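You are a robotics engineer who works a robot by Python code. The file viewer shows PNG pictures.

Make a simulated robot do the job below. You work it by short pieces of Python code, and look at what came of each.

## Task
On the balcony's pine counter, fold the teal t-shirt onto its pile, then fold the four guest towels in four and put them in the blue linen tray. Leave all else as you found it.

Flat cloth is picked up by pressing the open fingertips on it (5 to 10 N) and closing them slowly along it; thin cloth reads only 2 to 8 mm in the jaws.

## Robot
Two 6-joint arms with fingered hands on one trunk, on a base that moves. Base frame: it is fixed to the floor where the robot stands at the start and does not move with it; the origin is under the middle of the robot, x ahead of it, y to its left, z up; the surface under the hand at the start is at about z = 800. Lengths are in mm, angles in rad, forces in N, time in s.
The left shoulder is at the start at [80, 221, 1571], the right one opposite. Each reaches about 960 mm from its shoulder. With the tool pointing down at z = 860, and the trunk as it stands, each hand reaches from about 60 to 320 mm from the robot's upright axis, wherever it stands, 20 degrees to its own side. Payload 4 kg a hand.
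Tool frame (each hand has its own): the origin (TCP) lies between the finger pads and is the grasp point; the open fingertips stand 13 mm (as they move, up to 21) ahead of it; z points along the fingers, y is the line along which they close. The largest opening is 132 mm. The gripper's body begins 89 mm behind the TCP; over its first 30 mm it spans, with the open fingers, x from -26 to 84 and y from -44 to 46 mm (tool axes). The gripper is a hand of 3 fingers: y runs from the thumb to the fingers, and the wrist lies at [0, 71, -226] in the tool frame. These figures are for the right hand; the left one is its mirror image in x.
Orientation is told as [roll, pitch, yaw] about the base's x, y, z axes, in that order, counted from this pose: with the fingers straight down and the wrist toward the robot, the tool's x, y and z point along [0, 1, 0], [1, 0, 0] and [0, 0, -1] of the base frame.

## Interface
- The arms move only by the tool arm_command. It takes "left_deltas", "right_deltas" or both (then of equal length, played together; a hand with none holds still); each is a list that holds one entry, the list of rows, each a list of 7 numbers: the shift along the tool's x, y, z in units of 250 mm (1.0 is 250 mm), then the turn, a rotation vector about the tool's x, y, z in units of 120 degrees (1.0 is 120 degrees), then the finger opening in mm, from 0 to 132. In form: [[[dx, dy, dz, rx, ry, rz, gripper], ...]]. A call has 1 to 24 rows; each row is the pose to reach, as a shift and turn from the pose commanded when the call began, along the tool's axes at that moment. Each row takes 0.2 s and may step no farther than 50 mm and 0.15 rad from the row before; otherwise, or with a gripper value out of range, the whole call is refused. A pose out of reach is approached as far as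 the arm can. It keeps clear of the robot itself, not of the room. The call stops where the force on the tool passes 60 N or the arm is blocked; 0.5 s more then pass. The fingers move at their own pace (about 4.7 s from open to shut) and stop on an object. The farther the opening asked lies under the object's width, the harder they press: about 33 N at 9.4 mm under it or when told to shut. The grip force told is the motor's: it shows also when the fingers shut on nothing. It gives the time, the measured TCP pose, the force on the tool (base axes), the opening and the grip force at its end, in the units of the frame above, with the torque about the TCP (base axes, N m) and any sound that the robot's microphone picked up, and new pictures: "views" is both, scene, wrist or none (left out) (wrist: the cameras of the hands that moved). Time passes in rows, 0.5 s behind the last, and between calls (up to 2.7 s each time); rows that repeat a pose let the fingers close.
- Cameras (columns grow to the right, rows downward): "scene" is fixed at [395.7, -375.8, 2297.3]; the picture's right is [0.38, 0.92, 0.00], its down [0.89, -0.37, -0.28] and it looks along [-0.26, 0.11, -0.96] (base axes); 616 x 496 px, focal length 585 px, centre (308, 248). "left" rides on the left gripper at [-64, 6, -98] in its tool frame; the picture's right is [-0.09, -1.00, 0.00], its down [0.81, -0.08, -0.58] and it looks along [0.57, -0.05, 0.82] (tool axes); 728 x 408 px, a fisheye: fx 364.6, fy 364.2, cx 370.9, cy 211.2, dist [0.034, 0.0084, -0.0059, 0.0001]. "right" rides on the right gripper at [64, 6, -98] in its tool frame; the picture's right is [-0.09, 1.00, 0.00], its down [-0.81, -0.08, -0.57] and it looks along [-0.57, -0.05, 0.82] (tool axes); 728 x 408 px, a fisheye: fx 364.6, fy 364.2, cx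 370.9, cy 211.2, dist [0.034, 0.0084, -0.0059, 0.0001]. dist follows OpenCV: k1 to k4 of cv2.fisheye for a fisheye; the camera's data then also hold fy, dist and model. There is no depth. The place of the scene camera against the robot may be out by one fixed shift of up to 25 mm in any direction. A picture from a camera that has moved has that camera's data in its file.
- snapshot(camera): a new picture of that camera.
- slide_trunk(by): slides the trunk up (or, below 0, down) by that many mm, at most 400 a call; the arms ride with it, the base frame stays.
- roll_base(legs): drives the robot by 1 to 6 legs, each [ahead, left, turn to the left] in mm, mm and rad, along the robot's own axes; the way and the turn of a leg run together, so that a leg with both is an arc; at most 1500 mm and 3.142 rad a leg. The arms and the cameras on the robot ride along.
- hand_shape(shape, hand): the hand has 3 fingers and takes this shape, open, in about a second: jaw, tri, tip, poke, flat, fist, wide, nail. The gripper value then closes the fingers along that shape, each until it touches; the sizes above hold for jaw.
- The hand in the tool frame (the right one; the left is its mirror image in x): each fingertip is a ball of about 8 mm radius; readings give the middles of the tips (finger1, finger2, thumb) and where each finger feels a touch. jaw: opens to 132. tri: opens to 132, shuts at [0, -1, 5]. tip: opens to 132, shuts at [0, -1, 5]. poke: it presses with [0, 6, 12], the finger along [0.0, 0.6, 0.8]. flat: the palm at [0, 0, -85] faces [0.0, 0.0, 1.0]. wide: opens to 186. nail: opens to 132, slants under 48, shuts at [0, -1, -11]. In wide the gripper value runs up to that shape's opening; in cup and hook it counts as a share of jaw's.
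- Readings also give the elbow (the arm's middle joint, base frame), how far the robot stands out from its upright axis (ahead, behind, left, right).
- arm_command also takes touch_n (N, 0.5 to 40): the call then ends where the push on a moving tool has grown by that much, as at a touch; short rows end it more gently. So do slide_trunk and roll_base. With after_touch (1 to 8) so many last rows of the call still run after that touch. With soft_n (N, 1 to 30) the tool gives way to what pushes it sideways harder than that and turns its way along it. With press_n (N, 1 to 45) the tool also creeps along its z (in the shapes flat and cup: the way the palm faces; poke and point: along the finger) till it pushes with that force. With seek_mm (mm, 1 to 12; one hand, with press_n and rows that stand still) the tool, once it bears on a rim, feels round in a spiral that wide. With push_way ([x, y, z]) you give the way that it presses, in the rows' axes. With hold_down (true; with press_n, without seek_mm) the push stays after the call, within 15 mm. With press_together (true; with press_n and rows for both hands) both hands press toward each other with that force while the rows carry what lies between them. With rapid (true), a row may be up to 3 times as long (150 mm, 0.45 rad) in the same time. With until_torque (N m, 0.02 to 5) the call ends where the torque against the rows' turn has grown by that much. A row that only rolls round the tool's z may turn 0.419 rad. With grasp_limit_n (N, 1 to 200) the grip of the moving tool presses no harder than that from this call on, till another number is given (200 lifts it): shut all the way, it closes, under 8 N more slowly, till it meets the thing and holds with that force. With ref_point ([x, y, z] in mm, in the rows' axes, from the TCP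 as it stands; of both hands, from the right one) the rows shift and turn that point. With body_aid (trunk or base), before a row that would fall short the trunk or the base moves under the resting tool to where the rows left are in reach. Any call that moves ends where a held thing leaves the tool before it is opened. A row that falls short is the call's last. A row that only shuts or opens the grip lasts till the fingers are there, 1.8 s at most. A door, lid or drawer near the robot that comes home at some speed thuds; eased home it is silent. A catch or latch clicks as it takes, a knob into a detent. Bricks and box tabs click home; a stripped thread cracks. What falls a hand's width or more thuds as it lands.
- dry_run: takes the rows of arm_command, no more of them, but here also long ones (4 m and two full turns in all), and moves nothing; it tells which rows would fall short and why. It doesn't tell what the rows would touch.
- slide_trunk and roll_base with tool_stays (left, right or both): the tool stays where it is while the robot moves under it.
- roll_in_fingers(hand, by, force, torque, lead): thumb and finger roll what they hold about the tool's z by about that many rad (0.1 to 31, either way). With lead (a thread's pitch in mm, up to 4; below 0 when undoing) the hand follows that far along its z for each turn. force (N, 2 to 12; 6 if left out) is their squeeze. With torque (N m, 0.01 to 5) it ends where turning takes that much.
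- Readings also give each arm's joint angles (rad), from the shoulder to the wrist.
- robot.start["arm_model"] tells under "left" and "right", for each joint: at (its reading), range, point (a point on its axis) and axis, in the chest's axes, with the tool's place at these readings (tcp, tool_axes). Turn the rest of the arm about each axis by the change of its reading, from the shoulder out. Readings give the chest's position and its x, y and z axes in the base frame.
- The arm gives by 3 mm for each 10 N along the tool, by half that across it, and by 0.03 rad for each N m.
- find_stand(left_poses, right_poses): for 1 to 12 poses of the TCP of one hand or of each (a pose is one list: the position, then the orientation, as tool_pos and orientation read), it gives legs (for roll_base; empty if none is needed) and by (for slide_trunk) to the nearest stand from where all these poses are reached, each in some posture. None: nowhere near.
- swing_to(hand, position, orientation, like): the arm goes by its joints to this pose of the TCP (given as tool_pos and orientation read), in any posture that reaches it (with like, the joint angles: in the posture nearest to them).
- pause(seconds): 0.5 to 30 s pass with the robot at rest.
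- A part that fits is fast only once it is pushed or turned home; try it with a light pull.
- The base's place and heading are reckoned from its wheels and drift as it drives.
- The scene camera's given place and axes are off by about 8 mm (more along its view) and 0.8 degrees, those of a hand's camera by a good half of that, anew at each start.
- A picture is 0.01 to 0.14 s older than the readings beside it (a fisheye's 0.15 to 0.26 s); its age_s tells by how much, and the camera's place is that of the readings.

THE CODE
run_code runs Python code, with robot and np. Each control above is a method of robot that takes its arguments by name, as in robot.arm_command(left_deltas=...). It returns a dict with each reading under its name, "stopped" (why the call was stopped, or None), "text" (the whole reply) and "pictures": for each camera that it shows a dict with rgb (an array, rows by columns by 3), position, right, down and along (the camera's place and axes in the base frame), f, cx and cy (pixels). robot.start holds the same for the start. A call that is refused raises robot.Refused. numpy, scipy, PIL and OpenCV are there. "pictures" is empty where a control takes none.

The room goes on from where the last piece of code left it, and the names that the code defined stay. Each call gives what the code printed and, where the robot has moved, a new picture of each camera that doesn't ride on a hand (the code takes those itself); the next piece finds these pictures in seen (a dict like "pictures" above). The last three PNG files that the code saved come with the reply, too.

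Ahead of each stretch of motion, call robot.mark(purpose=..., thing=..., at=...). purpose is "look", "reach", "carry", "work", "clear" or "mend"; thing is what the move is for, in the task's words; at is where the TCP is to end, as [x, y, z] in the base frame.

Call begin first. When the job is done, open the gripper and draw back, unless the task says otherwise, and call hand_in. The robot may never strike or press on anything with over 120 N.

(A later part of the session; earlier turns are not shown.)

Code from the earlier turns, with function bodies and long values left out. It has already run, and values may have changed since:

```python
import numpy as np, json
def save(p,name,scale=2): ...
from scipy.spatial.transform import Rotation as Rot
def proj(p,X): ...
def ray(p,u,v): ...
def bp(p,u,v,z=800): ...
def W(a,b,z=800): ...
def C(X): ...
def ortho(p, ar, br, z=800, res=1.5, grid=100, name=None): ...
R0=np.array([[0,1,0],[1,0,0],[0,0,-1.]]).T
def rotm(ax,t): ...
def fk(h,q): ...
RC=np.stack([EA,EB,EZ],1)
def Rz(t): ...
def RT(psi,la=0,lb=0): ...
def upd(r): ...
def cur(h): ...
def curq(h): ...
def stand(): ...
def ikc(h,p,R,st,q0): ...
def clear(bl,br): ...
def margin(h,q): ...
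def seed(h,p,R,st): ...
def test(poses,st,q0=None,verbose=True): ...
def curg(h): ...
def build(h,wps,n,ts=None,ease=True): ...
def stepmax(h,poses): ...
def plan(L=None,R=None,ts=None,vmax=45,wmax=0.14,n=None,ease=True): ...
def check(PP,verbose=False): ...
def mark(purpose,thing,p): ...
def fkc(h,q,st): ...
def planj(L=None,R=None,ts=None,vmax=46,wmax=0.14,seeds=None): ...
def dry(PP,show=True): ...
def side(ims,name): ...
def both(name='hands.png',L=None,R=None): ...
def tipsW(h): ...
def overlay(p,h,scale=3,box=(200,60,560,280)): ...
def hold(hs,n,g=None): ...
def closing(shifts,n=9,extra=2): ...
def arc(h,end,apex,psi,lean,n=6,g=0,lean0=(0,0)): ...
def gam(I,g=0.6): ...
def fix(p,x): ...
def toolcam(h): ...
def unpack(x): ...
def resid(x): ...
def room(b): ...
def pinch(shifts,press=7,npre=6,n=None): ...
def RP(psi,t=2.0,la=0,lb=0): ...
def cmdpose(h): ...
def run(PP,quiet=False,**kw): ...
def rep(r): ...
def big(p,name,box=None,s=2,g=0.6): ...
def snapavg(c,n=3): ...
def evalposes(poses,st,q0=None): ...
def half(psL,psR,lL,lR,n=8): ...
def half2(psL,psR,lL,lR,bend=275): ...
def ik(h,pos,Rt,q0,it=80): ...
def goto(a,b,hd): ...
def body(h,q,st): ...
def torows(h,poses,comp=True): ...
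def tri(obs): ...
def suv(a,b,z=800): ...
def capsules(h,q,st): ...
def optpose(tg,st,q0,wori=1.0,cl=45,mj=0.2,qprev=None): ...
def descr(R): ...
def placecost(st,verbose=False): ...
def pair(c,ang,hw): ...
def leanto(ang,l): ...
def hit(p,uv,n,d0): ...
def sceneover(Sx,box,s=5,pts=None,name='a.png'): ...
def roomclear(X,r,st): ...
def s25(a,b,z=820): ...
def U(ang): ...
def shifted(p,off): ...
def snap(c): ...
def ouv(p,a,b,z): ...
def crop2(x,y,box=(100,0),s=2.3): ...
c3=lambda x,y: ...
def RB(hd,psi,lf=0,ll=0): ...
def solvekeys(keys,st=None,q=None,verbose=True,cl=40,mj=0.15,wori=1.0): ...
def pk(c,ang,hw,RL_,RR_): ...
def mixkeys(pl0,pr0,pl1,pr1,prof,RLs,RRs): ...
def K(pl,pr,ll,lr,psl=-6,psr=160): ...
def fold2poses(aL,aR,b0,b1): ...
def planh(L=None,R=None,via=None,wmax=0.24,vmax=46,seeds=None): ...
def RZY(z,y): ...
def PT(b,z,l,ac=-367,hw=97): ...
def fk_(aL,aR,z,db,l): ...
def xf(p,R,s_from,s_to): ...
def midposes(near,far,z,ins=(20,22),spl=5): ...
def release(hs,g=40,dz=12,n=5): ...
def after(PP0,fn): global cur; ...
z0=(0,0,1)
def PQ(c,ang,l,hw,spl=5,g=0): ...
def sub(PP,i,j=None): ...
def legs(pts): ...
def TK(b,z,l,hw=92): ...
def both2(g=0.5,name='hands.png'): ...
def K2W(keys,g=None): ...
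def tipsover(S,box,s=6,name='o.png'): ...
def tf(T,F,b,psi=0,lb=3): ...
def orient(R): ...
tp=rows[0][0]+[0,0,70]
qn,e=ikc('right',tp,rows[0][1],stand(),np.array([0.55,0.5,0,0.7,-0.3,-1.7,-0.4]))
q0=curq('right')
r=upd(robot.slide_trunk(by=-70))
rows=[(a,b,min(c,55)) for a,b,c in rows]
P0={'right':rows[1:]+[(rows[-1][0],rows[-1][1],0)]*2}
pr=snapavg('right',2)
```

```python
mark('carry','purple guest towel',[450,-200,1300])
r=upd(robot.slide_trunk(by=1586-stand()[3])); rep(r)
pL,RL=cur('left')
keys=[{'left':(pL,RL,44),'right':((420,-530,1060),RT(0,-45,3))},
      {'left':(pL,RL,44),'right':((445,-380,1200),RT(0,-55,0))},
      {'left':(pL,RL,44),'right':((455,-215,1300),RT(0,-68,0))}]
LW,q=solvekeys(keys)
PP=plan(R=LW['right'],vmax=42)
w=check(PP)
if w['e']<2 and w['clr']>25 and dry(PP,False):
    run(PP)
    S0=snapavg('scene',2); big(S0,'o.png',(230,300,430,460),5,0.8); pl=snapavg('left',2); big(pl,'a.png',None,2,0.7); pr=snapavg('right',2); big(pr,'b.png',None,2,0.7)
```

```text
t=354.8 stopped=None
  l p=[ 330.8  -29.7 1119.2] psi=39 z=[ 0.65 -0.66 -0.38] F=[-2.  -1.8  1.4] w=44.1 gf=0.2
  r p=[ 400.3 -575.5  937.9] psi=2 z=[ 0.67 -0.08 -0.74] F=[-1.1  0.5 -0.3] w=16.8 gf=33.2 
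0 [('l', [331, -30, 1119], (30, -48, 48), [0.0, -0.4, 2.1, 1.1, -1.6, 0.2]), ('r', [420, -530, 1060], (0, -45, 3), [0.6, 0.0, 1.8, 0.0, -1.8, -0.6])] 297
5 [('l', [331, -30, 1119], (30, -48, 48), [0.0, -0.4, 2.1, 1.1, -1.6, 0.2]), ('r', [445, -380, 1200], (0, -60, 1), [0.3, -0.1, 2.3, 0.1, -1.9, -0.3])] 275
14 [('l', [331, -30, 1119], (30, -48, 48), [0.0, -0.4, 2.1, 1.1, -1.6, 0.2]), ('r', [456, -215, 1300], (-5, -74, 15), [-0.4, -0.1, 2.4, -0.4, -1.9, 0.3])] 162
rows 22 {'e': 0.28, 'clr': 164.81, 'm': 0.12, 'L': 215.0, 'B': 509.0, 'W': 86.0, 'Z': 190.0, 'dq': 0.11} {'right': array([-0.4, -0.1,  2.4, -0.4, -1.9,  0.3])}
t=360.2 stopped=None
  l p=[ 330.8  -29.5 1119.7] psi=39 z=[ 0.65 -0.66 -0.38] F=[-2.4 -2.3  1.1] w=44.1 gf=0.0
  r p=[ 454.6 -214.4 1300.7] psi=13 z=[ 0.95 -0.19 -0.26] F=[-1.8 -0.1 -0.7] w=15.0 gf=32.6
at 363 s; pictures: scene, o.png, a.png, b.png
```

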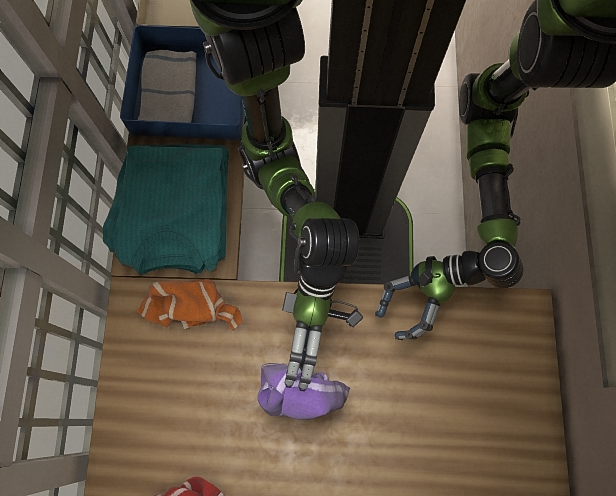

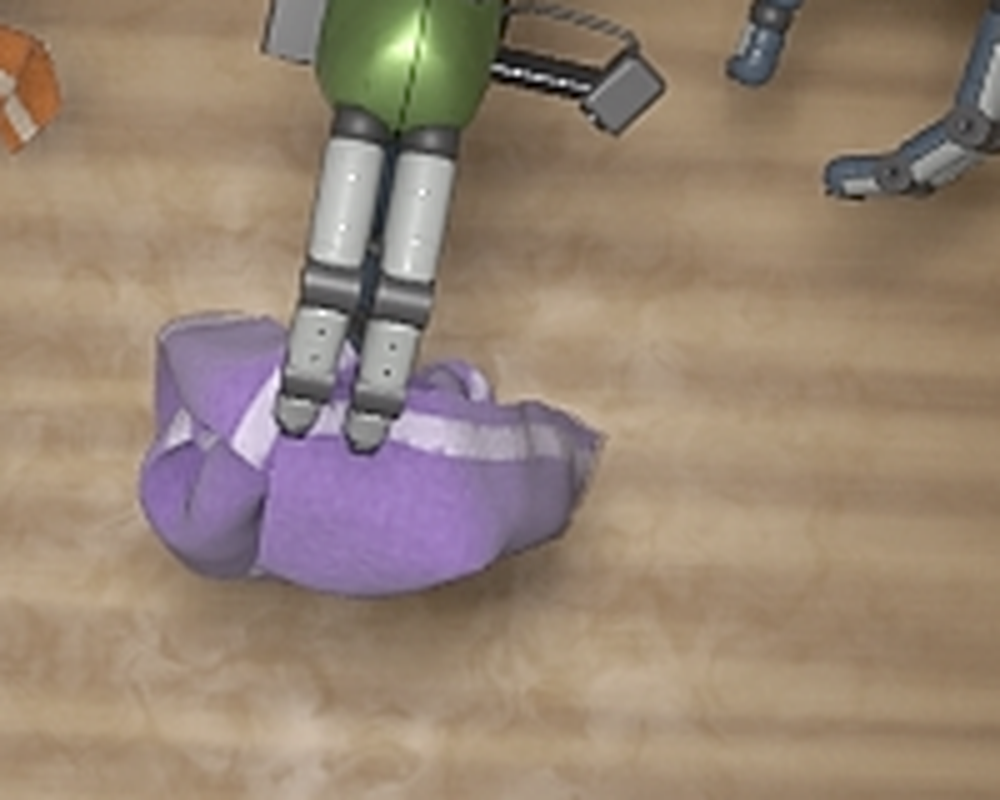

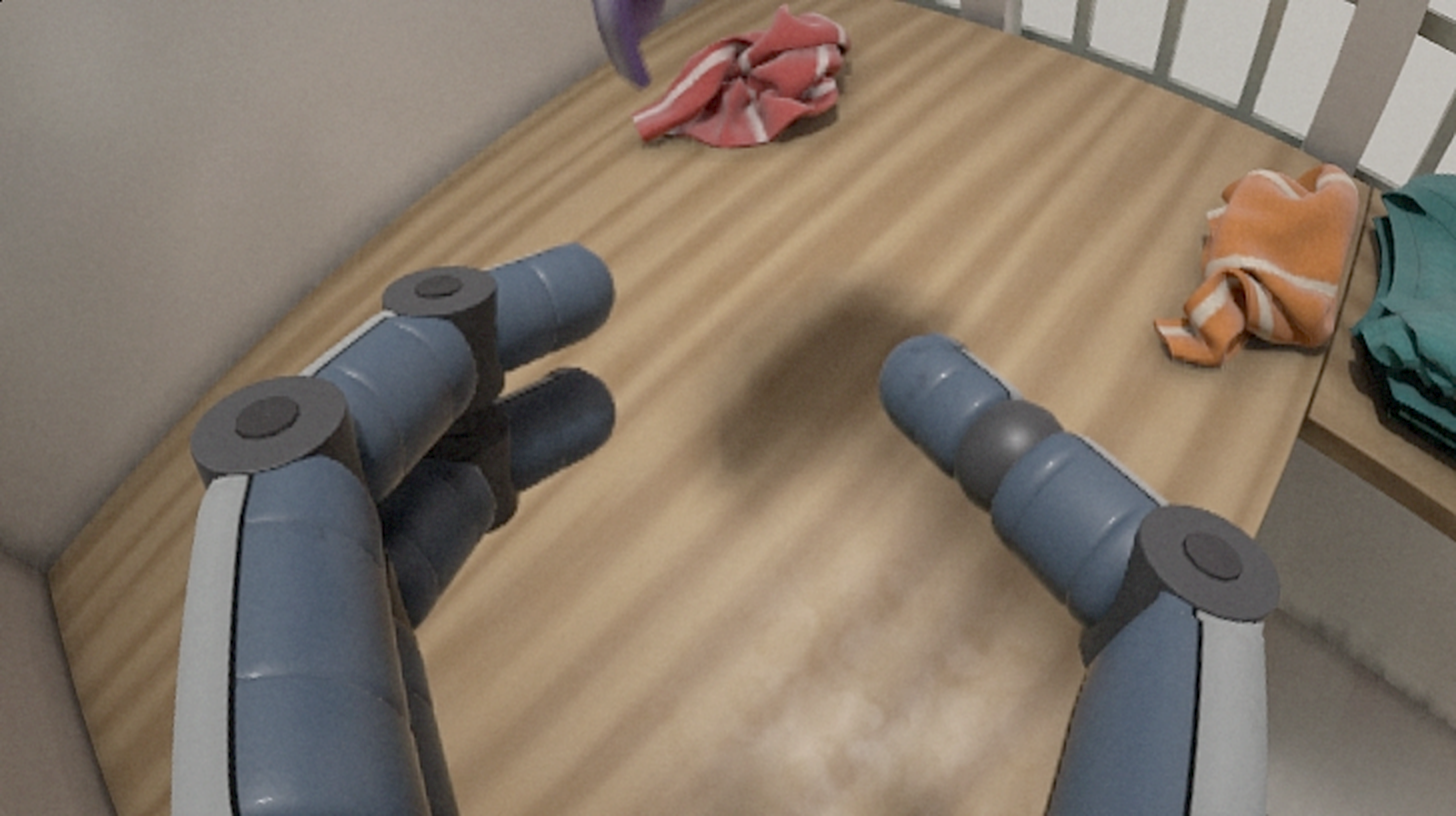

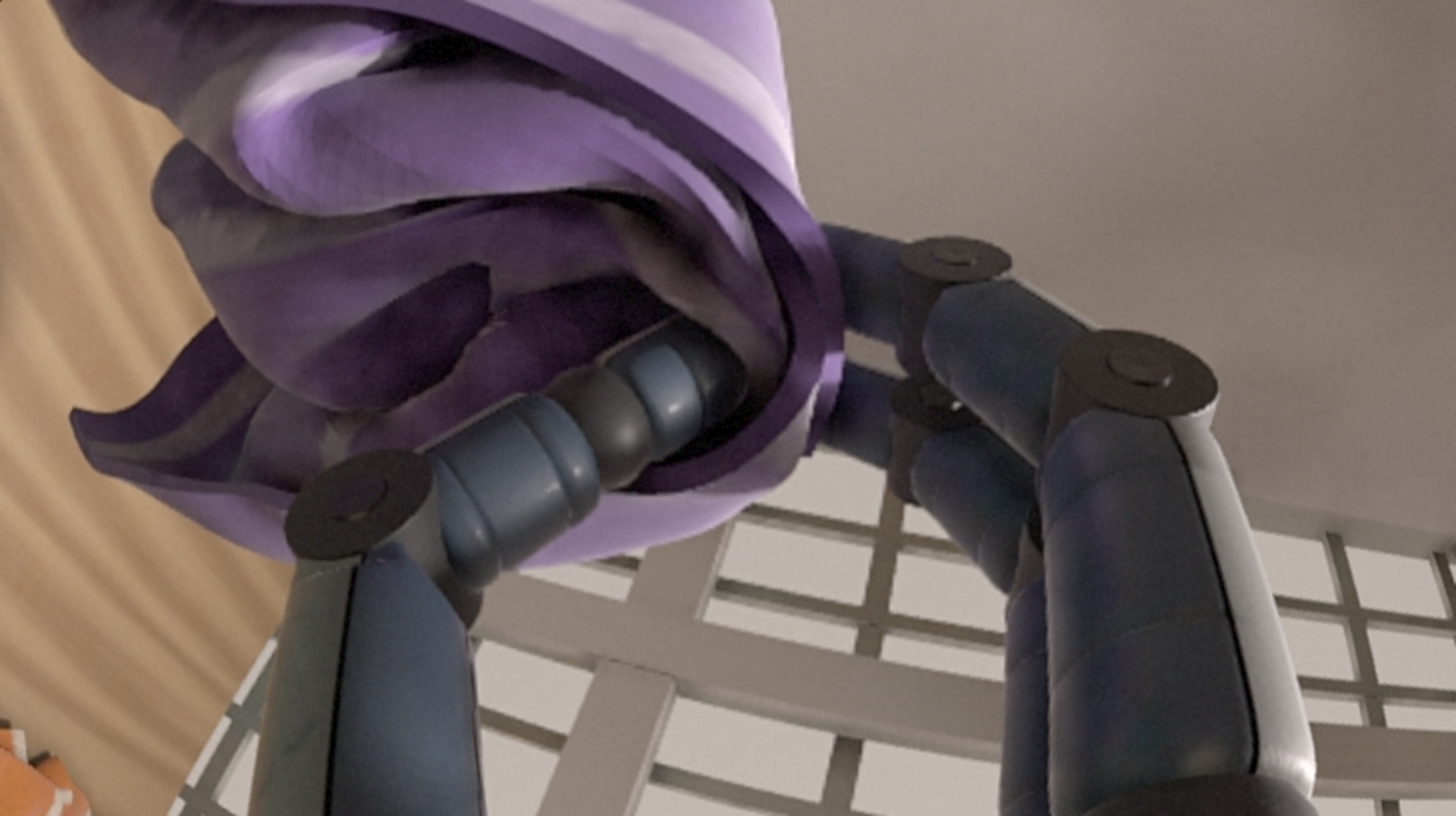

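```python
S0=snapavg('scene',6); pl=snapavg('left',3)
big(S0,'o.png',(320,360,370,420),14,0.8); big(pl,'a.png',(270,0,360,60),10,0.6)
for z in (1060,1080,1100,1120): X=hit(pl,(645/2,86/2),z0,z); print(X,ouv(S0,*X).round(1),np.linalg.norm(X-cur('right')[0]))
```

```text
[ 497. -145. 1060.] [331.4 409.1] 254.06860252886355
[ 468. -124. 1080.] [342.6 394.1] 238.86615652474876
[ 439. -104. 1100.] [353.5 378.7] 229.57672816891022
[ 411.  -83. 1120.] [365.1 363.7] 227.6170982820464
at 364 s; pictures: o.png, a.png
```

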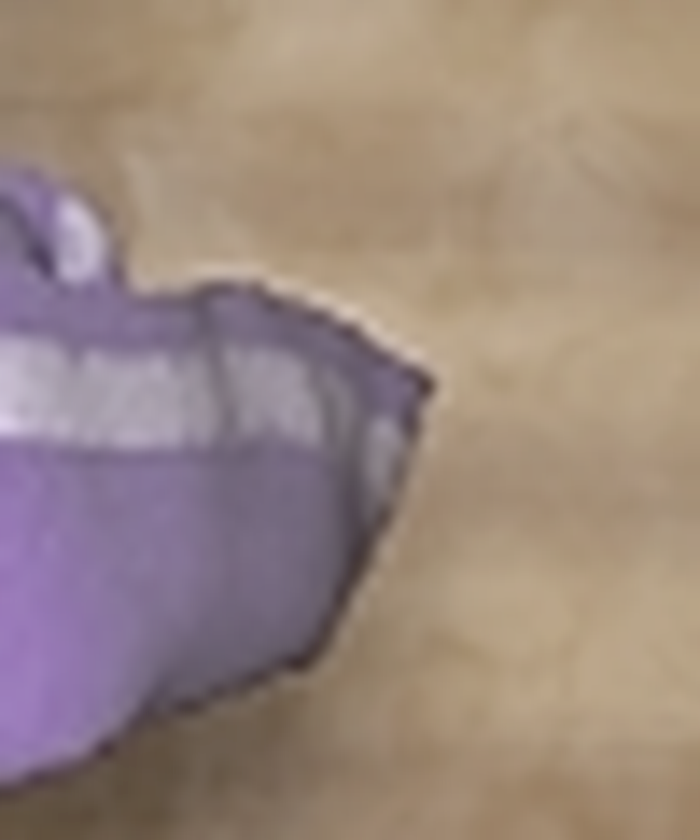

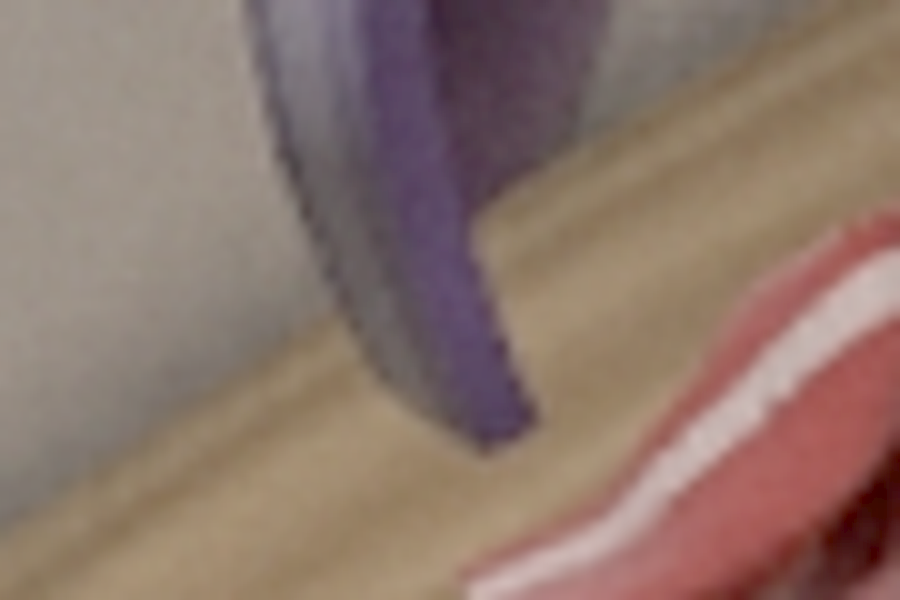

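```python
c,res=tri([(S0,(320+432/14,360+385/14)),(pl,(270+500/10,44))]); print(c,res)
g=cur('right')[0]; up=np.array([-0.05,-0.3,0.95])
Rg=RZY((0.82,-0.5,-0.25),(0.52,0.85,0)); tgt=c+20*up+21*Rg[:,2]; print(tgt,descr(Rg))
pR,RR=cur('right')
keys=[{'left':(tgt-75*Rg[:,2],Rg,36),'right':(pR,RR)},{'left':(tgt,Rg,36),'right':(pR,RR)}]
LW,q=solvekeys(keys,wori={'left':1,'right':5})
PP=plan(L=LW['left'][:1],vmax=30)
w=check(PP)
if w['e']<2 and w['clr']>25 and dry(PP,False):
    mark('reach','purple guest towel',tgt-75*Rg[:,2]); run(PP)
    S0=snapavg('scene',4); big(S0,'o.png',(290,320,400,430),8,0.8); pl=snapavg('left',2); big(pl,'a.png',None,2,0.6)
```

```text
[ 454.5 -109.9 1091.3] [1.8, 1.8]
[ 470.85150215 -126.48018424 1105.00990788] (59, -64, 39)
6 [('l', [409, -89, 1124], (59, -64, 39), [-0.3, -0.3, 1.9, 1.3, -1.0, 0.3]), ('r', [455, -214, 1300], (-5, -74, 15), [-0.4, -0.1, 2.4, -0.4, -1.9, 0.3])] 104
6 [('l', [471, -126, 1105], (59, -64, 39), [-0.3, -0.1, 1.7, 1.3, -0.9, 0.3]), ('r', [455, -214, 1300], (-5, -74, 15), [-0.4, -0.1, 2.4, -0.4, -1.9, 0.3])] 102
rows 4 {'e': 0.01, 'clr': 103.41, 'm': 0.5, 'L': 193.0, 'B': 511.0, 'W': 366.0, 'Z': 310.0, 'dq': 0.2} {'left': array([-0.3, -0.3,  1.9,  1.3, -1. ,  0.3])}
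t=365.1 stopped=None
  l p=[ 408.4  -88.9 1124. ] psi=58 z=[ 0.82 -0.5  -0.26] F=[-2.5 -2.3  2.3] w=35.7 gf=0.1
  r p=[ 454.8 -214.4 1300.4] psi=13 z=[ 0.95 -0.19 -0.26] F=[-1.9  0.3 -0.6] w=15.0 gf=33.5
at 365 s; pictures: scene, o.png, a.png
```

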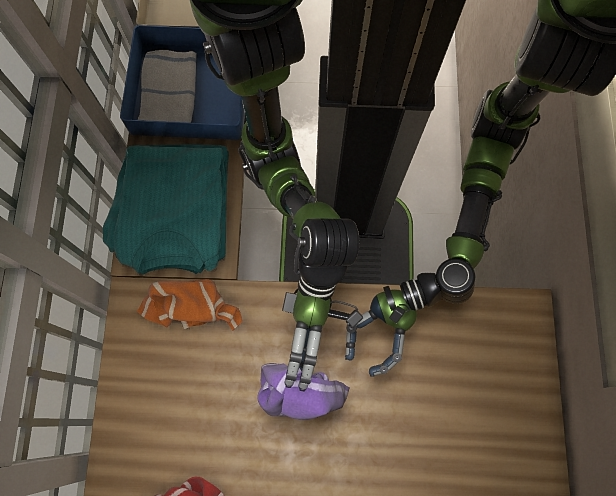

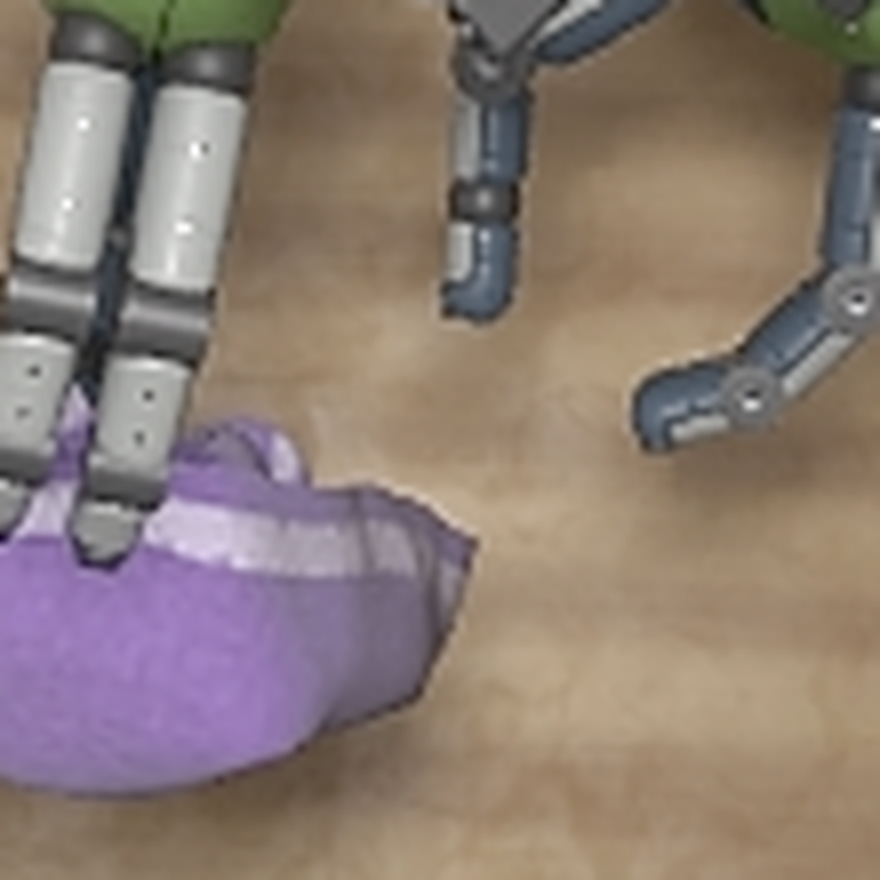

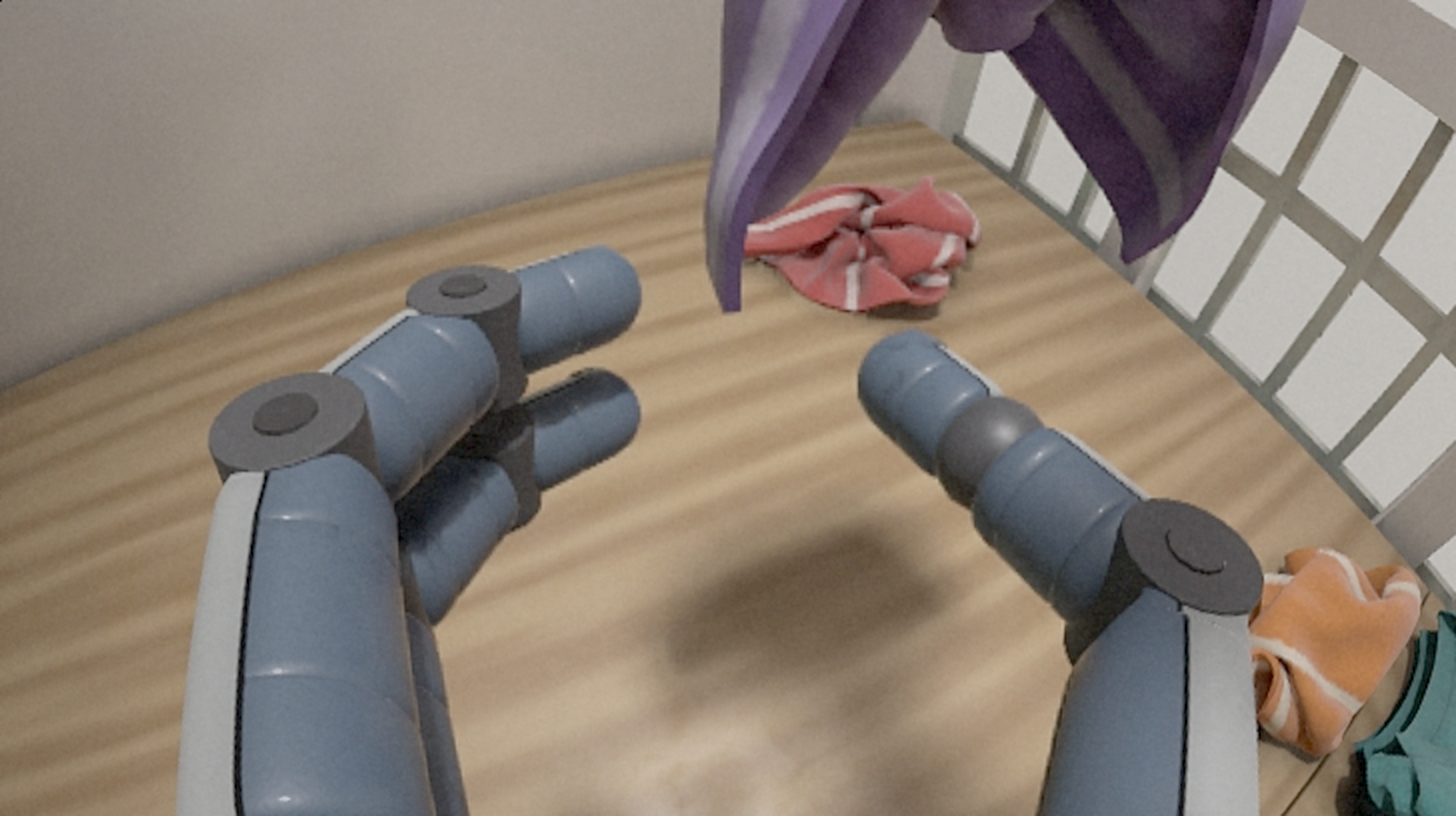

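```python
def sp(u,v,box=(290,320),s=8): return (box[0]+u/s,box[1]+v/s)
c,res=tri([(S0,sp(475,541)),(pl,(730/2,311/2))]); print(c,res)
for suv in ((440,522),(415,503),(365,487)):
    best=min((tri([(S0,sp(*suv)),(pl,(u/2,v/2))])[1][0],tri([(S0,sp(*suv)),(pl,(u/2,v/2))])[0].tolist(),(u,v)) for u,v in ((730,270),(732,240),(738,205),(748,180),(762,155),(790,110),(815,65),(840,20)))
    print('short',best)
for suv in ((455,590),(432,650),(418,692)):
    print('long',[(z,(np.array(proj(pl,W(*hit(S0,sp(*suv),z0,z))))*2).round().tolist(),hit(S0,sp(*suv),z0,z).tolist()) for z in (1092,1105,1120)])
```

```text
[ 454.8 -113.  1092.3] [1.9, 1.9]
short (0.4, [454.0, -123.4, 1143.9], (790, 110))
short (0.1, [451.1, -130.2, 1164.0], (840, 20))
short (5.4, [451.2, -137.5, 1162.5], (840, 20))
long [(1092, [700.0, 274.0], [469.0, -115.0, 1092.0]), (1105, [707.0, 232.0], [469.0, -116.0, 1105.0]), (1120, [713.0, 176.0], [470.0, -117.0, 1120.0])]
long [(1092, [695.0, 239.0], [483.0, -121.0, 1092.0]), (1105, [702.0, 198.0], [483.0, -122.0, 1105.0]), (1120, [703.0, 146.0], [484.0, -122.0, 1120.0])]
long [(1092, [688.0, 218.0], [493.0, -124.0, 1092.0]), (1105, [694.0, 177.0], [493.0, -125.0, 1105.0]), (1120, [699.0, 126.0], [494.0, -126.0, 1120.0])]
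at 365 s; pictures: none, as the robot has not moved
```

```python
Rg=RZY((0.9,-0.4,-0.14),(0.4,0.9,0.05)); tgt=np.array([474,-120,1112.])
PP=plan(L=[(tgt-42*Rg[:,2],Rg,34),(tgt,Rg,34)],vmax=20)
PP['left']+=[(tgt,Rg,max(0,34-9*(i+1))) for i in range(6)]
w=check(PP)
if w['e']<2 and w['clr']>25 and dry(PP,False):
    mark('reach','purple guest towel',tgt); run(PP)
    pl=snapavg('left',2); big(pl,'a.png',None,2,0.6)
```

```text
rows 11 {'e': 0.25, 'clr': 100.33, 'm': 0.68, 'L': 190.0, 'B': 490.0, 'W': 366.0, 'Z': 285.0, 'dq': 0.12} {'left': array([-0.4, -0.2,  1.7,  1.4, -0.7,  0.1])}
t=369.1 stopped=None
  l p=[ 474.1 -120.4 1113. ] psi=66 z=[ 0.91 -0.4  -0.14] F=[-2.8 -2.6  2.4] w=8.1 gf=33.0
  r p=[ 454.7 -214.3 1300.4] psi=13 z=[ 0.95 -0.19 -0.26] F=[-1.9  0.3 -0.7] w=15.0 gf=32.9
at 369 s; pictures: scene, a.png
```

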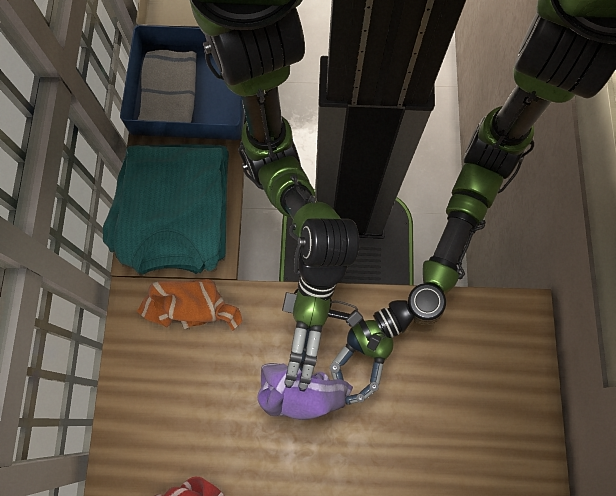

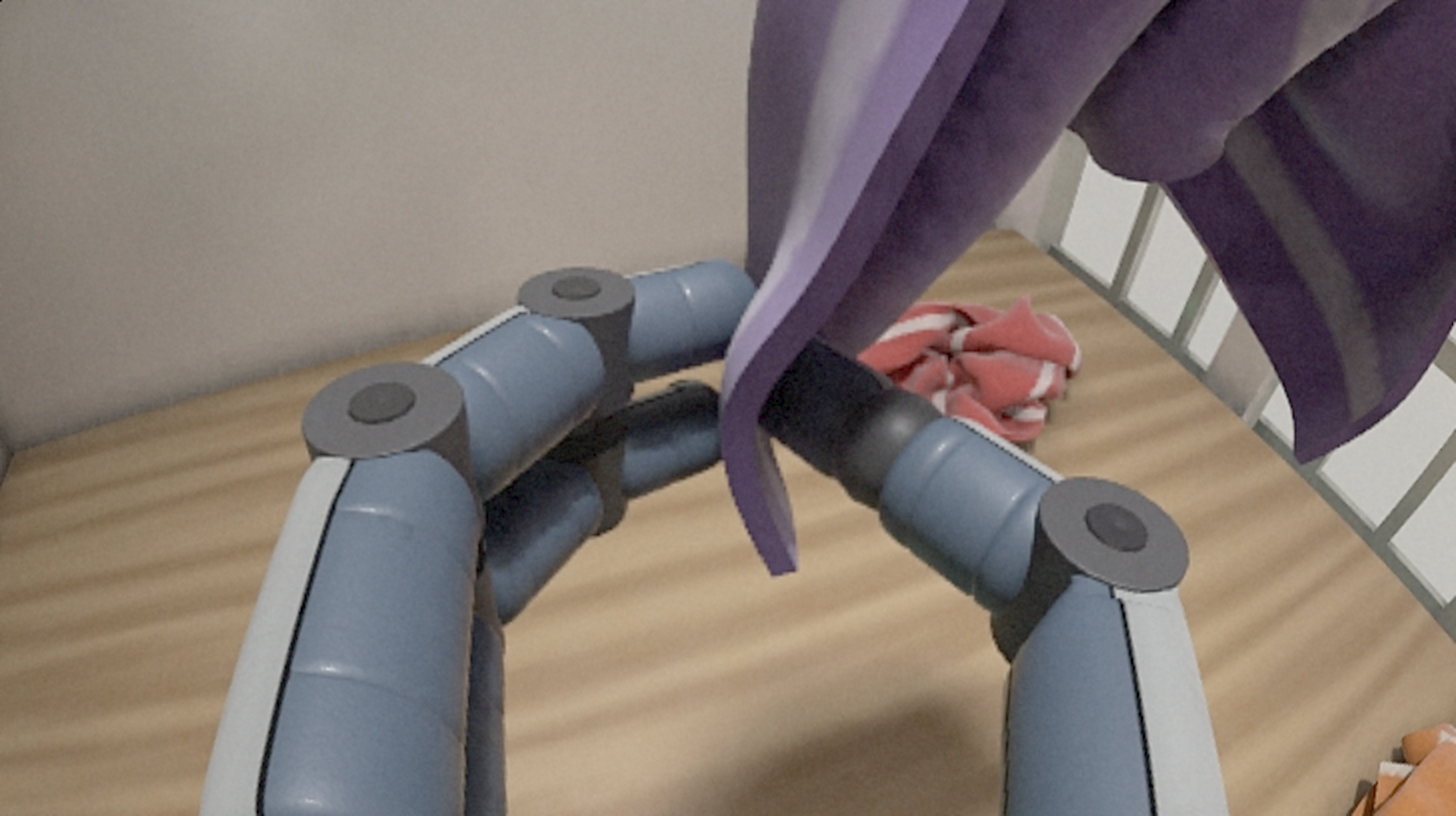

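```python
keys=[{'left':((472,-45,1165),RT(40,-66,25)),'right':((450,-205,1270),RT(-8,-70,5))},
      {'left':((466,25,1240),RT(15,-70,8)),'right':((438,-160,1205),RT(-18,-60,-18))},
      {'left':((460,50,1300),RT(2,-72,0)),'right':((425,-100,1170),RT(-28,-52,-38))}]
LW,q=solvekeys(keys,cl=35)
P0=plan(L=LW['left'],R=LW['right'],vmax=36)
print([round(np.linalg.norm(a[0]-b[0])) for a,b in zip(P0['left'],P0['right'])])
e3=LW['right'][-1]
P1=after(P0,lambda:{'right':[(e3[0],e3[1],44)]*3})
PP=after(P1,lambda:plan(R=[(np.array([345,-110,1150.]),RT(-32,-48,-48),44)],vmax=25))
w=check(PP)
if w['e']<2 and w['clr']>22 and dry(PP,False):
    mark('mend','purple guest towel',[345,-110,1150]); run(PP)
    S0=snapavg('scene',3); big(S0,'o.png',(290,300,490,460),5,0.8); pr=snapavg('right',2); big(pr,'a.png',None,2,0.6); pl=snapavg('left',2); big(pl,'b.png',None,2,0.6)
```

```text
4 [('l', [472, -45, 1165], (40, -66, 25), [-0.2, -0.2, 2.1, 0.7, -1.2, 0.5]), ('r', [450, -205, 1270], (-9, -69, 9), [-0.4, -0.1, 2.4, -0.2, -1.8, 0.4])] 65
0 [('l', [466, 25, 1240], (15, -70, 8), [-0.3, -0.2, 2.4, 0.1, -1.6, 0.5]), ('r', [438, -160, 1205], (-18, -60, -18), [-0.1, -0.2, 2.3, 0.5, -1.7, 0.4])] 71
8 [('l', [460, 50, 1300], (5, -74, -9), [-0.5, -0.0, 2.4, -0.4, -1.9, 0.4]), ('r', [425, -100, 1170], (-28, -52, -38), [-0.1, -0.2, 2.1, 0.9, -1.6, 0.4])] 71
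[209, 207, 205, 202, 198, 195, 193, 190, 187, 187, 188, 190, 193, 195, 198, 199, 201, 201, 202]
rows 27 {'e': 0.28, 'clr': 65.0, 'm': 0.13, 'L': 206.0, 'B': 490.0, 'W': 340.0, 'Z': 293.0, 'dq': 0.15} {'left': array([-0.5, -0. ,  2.4, -0.4, -1.9,  0.4]), 'right': array([ 0.1, -0.4,  2.1,  1.2, -1.7,  0.2])}
t=376.4 stopped=None
  l p=[ 458.7   49.6 1300.2] psi=0 z=[ 0.96  0.12 -0.27] F=[-2.8 -2.9  1.3] w=7.8 gf=33.0
  r p=[ 344.9 -110.5 1150.5] psi=-40 z=[ 0.66  0.65 -0.38] F=[-0.8  1.4 -1. ] w=44.7 gf=0.1
at 379 s; pictures: scene, o.png, a.png, b.png
```

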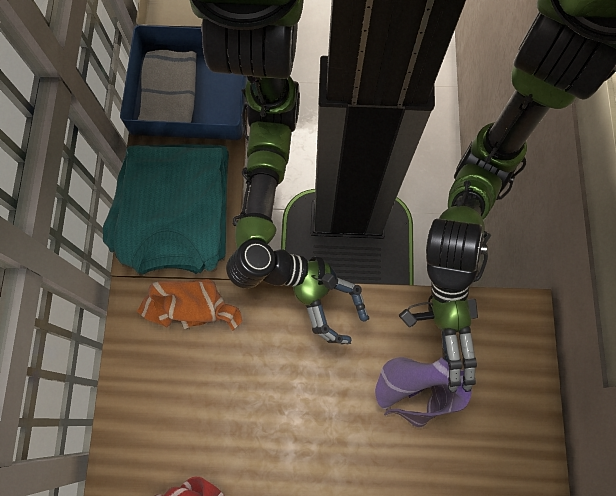

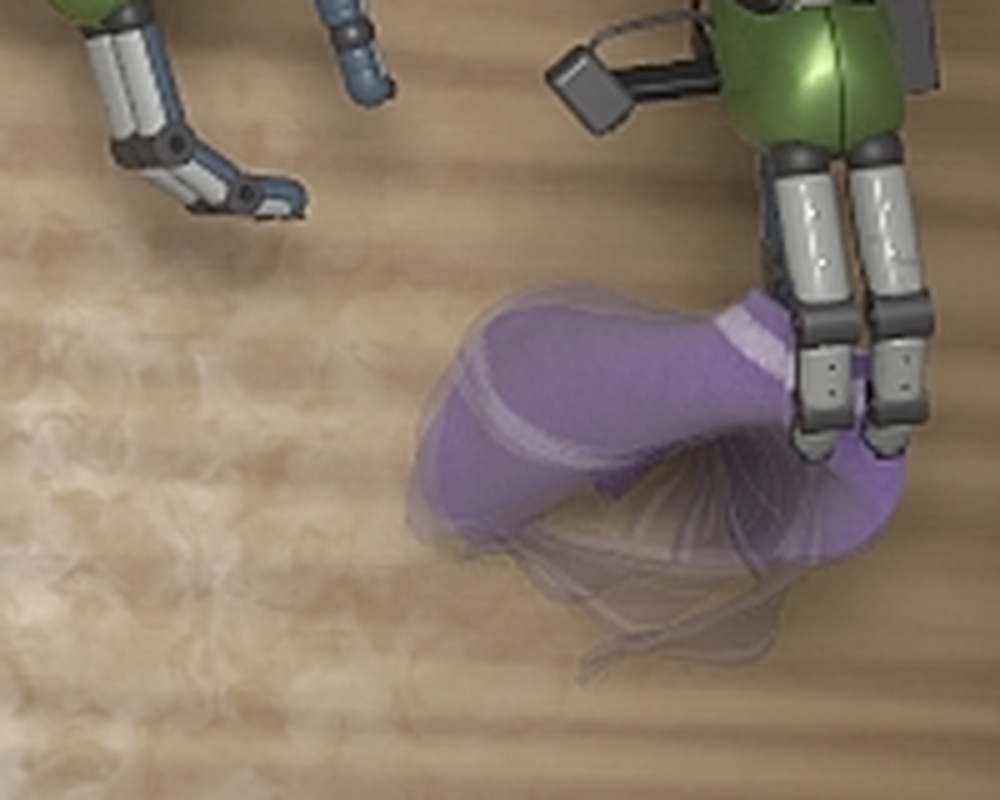

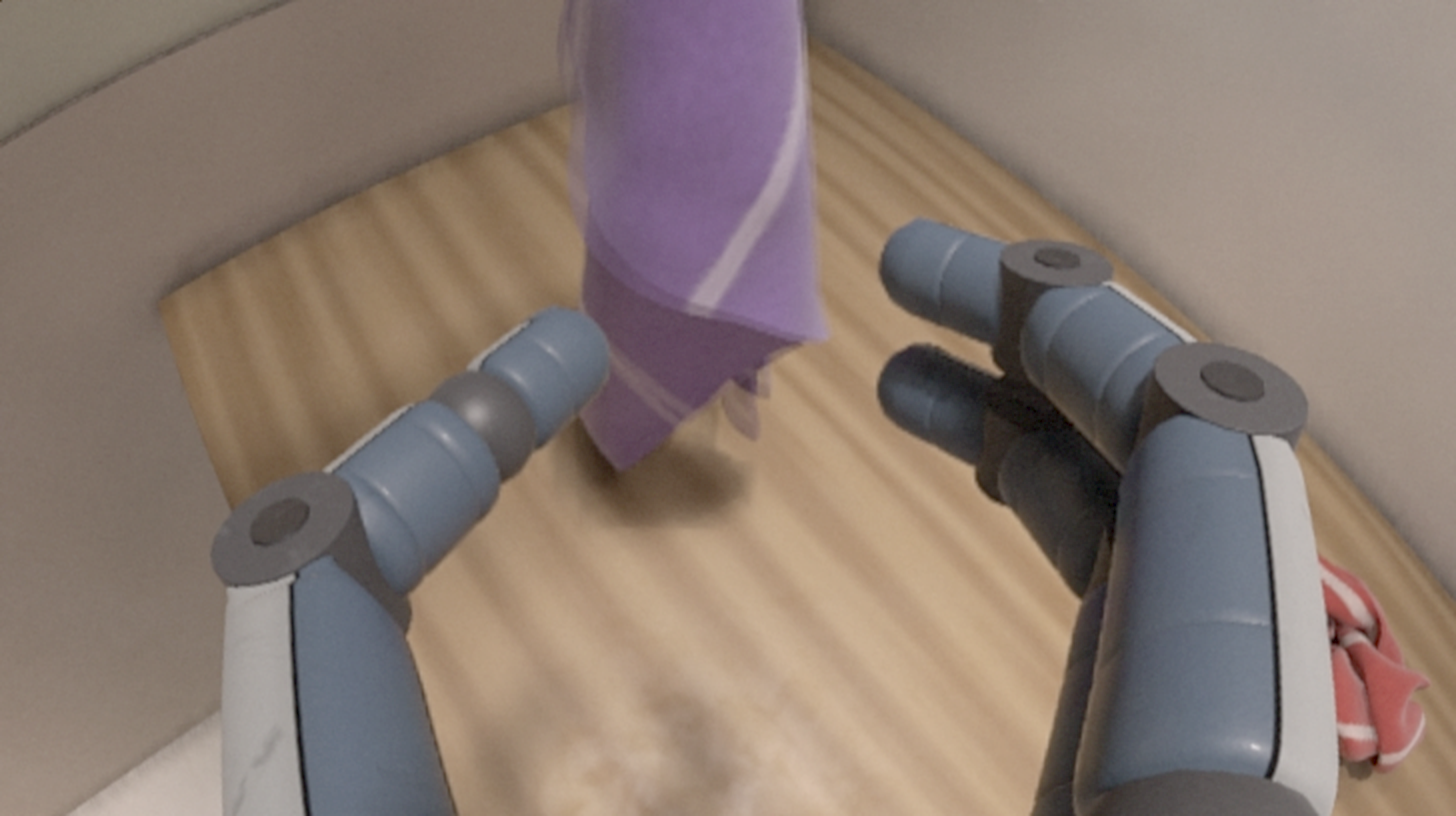

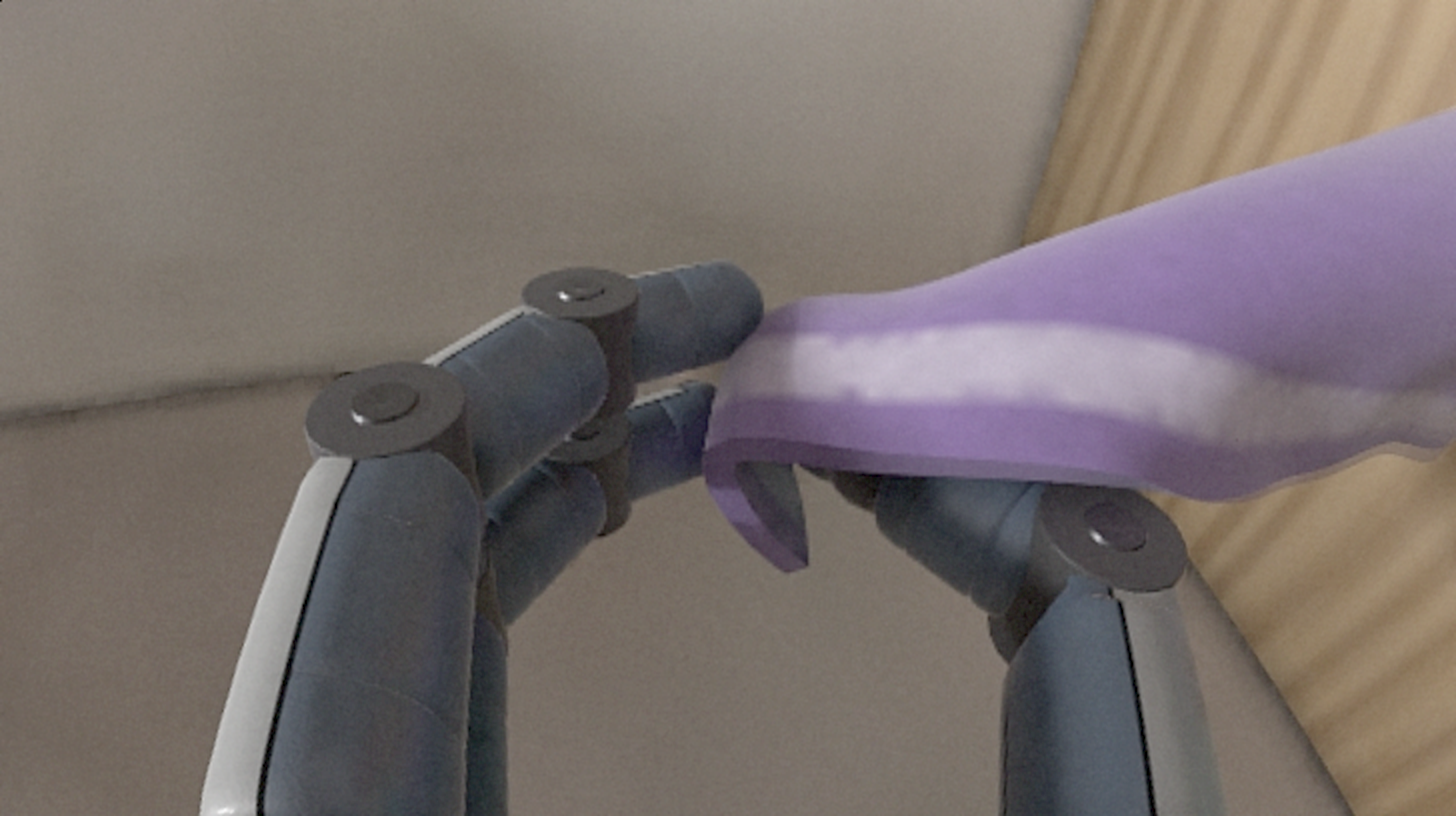

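```python
for i in range(2): S0=snap('scene')
S0=snapavg('scene',3); big(S0,'o.png',(360,330,490,450),8,0.7); pr=snapavg('right',2); big(pr,'a.png',(200,0,500,260),3.5,0.6); pl=snapavg('left',2); big(pl,'b.png',(300,0,728,408),2.4,0.6)
```

```text
at 385 s; pictures: o.png, a.png, b.png
```

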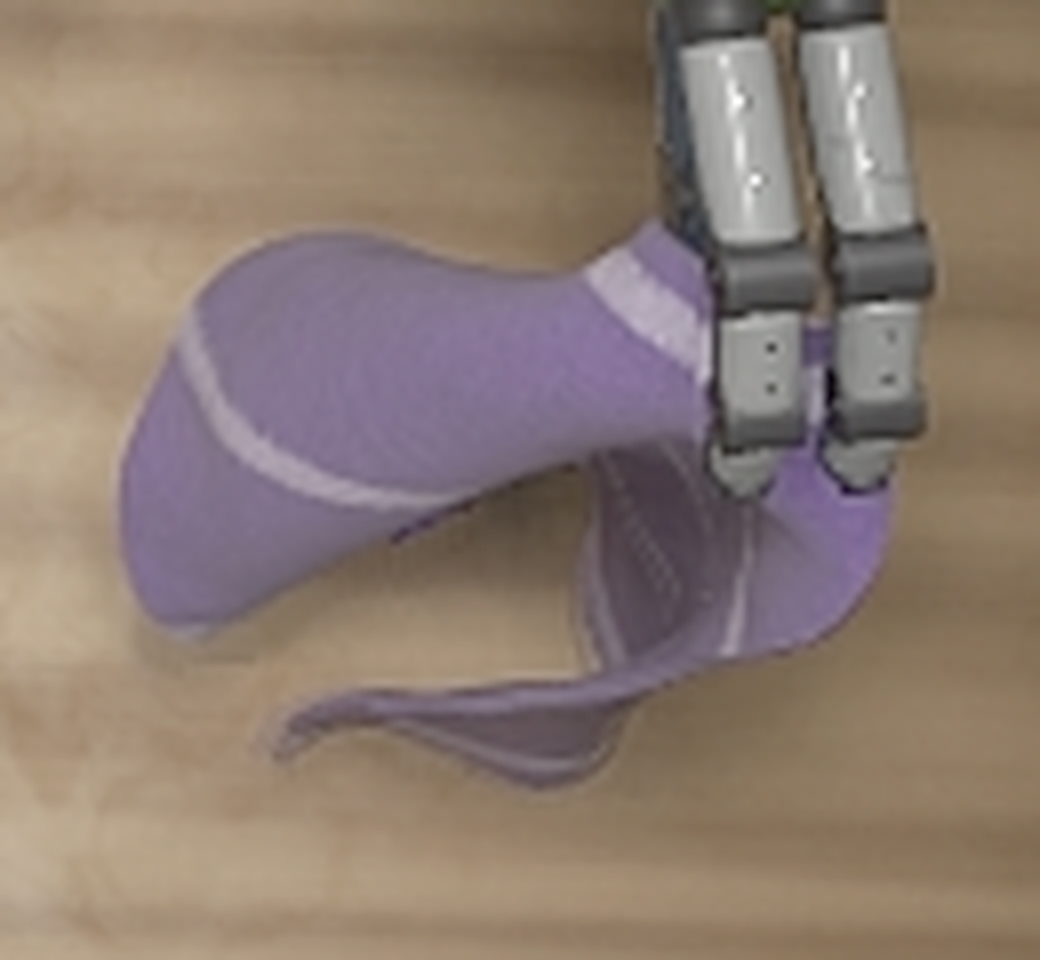

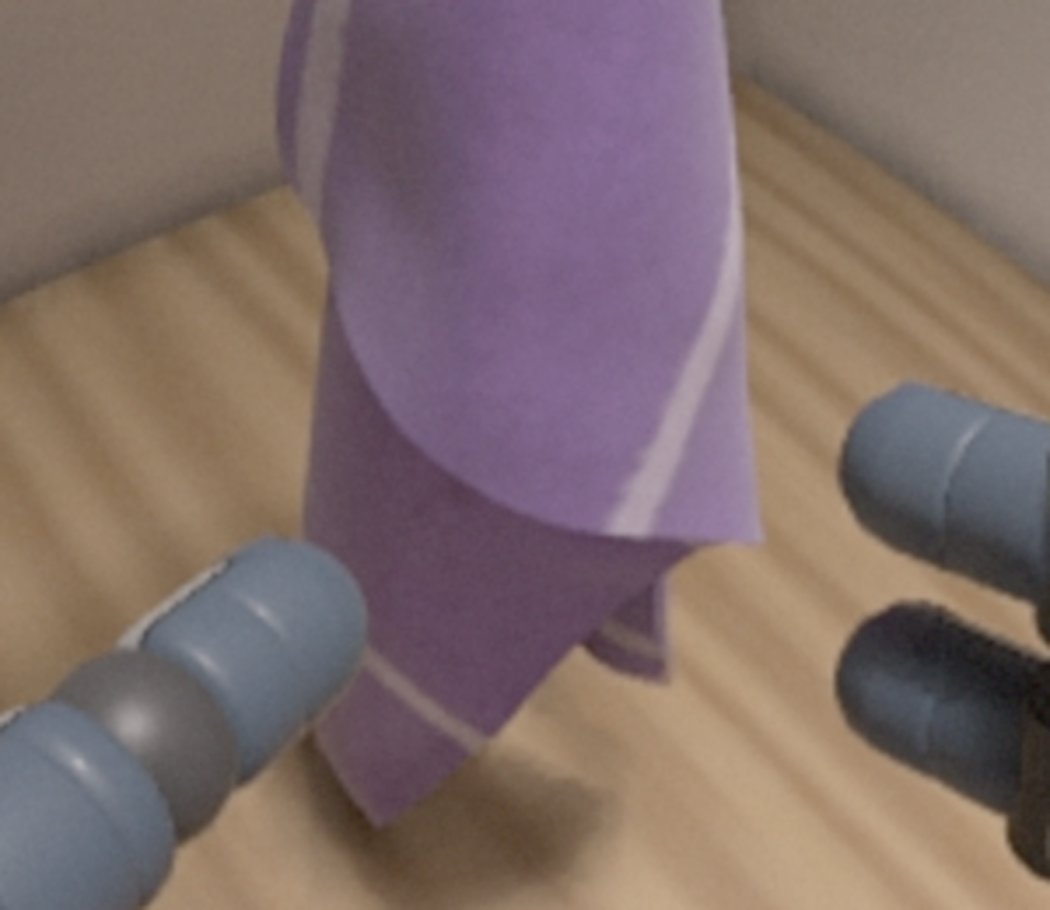

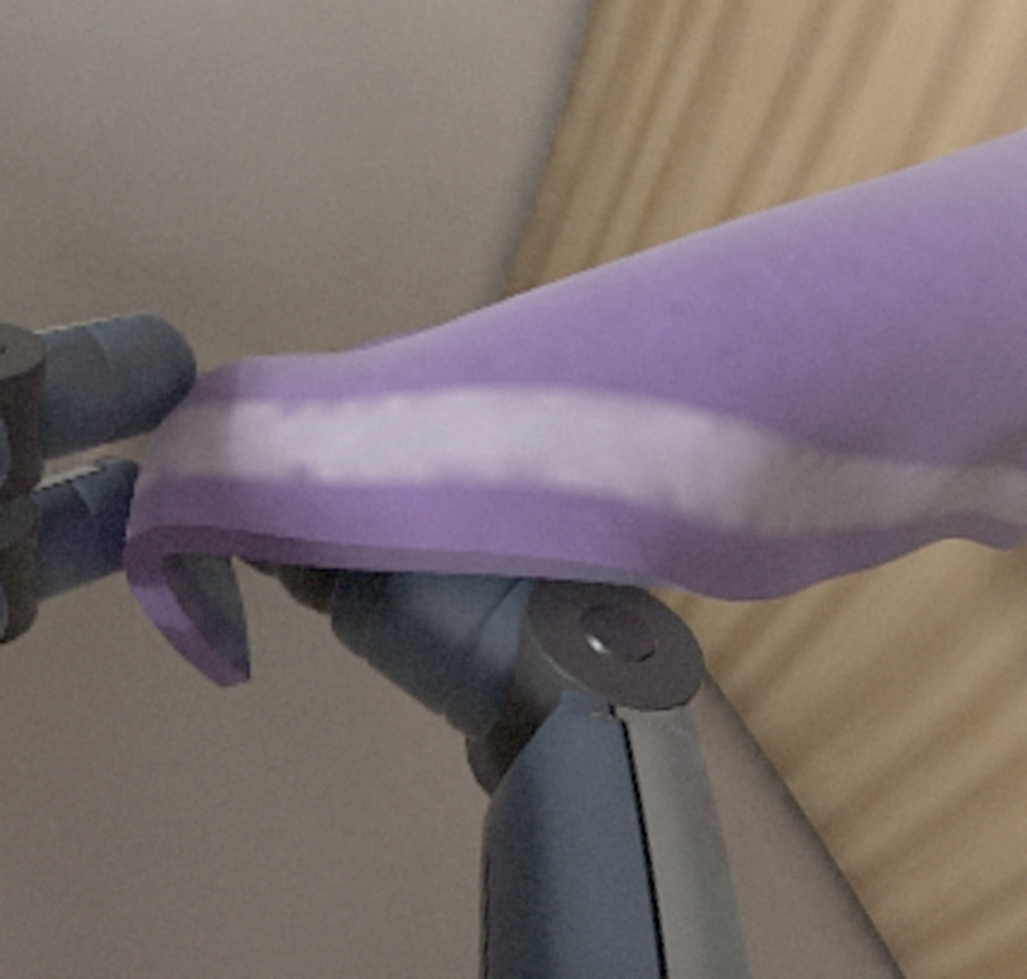

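```python
g=cur('left')[0]
print('stripe2 end',tri([(S0,(360+190/8,330+312/8)),(pr,(200+630/3.5,535/3.5))]))
print('bottom corner',tri([(S0,(360+395/8,330+542/8)),(pr,(200+380/3.5,826/3.5))]))
for z in (1060,1075,1090,1105,1120):
    X=hit(pr,(200+288/3.5,180/3.5),z0,z); print(z,X,round(np.linalg.norm(X-g)),((ouv(S0,*X)-[360,330])*8).round(), 'stripe1 end', hit(pr,(200+315/3.5,222/3.5),z0,z-8))
```

```text
stripe2 end (array([ 418.5,  -44.9, 1056.6]), [6.6, 6.6])
bottom corner (array([454.9,  74.7, 709.2]), [6.6, 6.6])
1060 [ 431.   86. 1060.] 245 [685. 387.] stripe1 end [ 432.   76. 1052.]
1075 [ 419.   66. 1075.] 229 [617. 333.] stripe1 end [ 421.   58. 1067.]
1090 [ 407.   46. 1090.] 216 [548. 277.] stripe1 end [ 409.   40. 1082.]
1105 [ 395.   27. 1105.] 207 [481. 220.] stripe1 end [ 398.   21. 1097.]
1120 [ 383.    7. 1120.] 200 [409. 163.] stripe1 end [ 386.    3. 1112.]
at 385 s; pictures: none, as the robot has not moved
```

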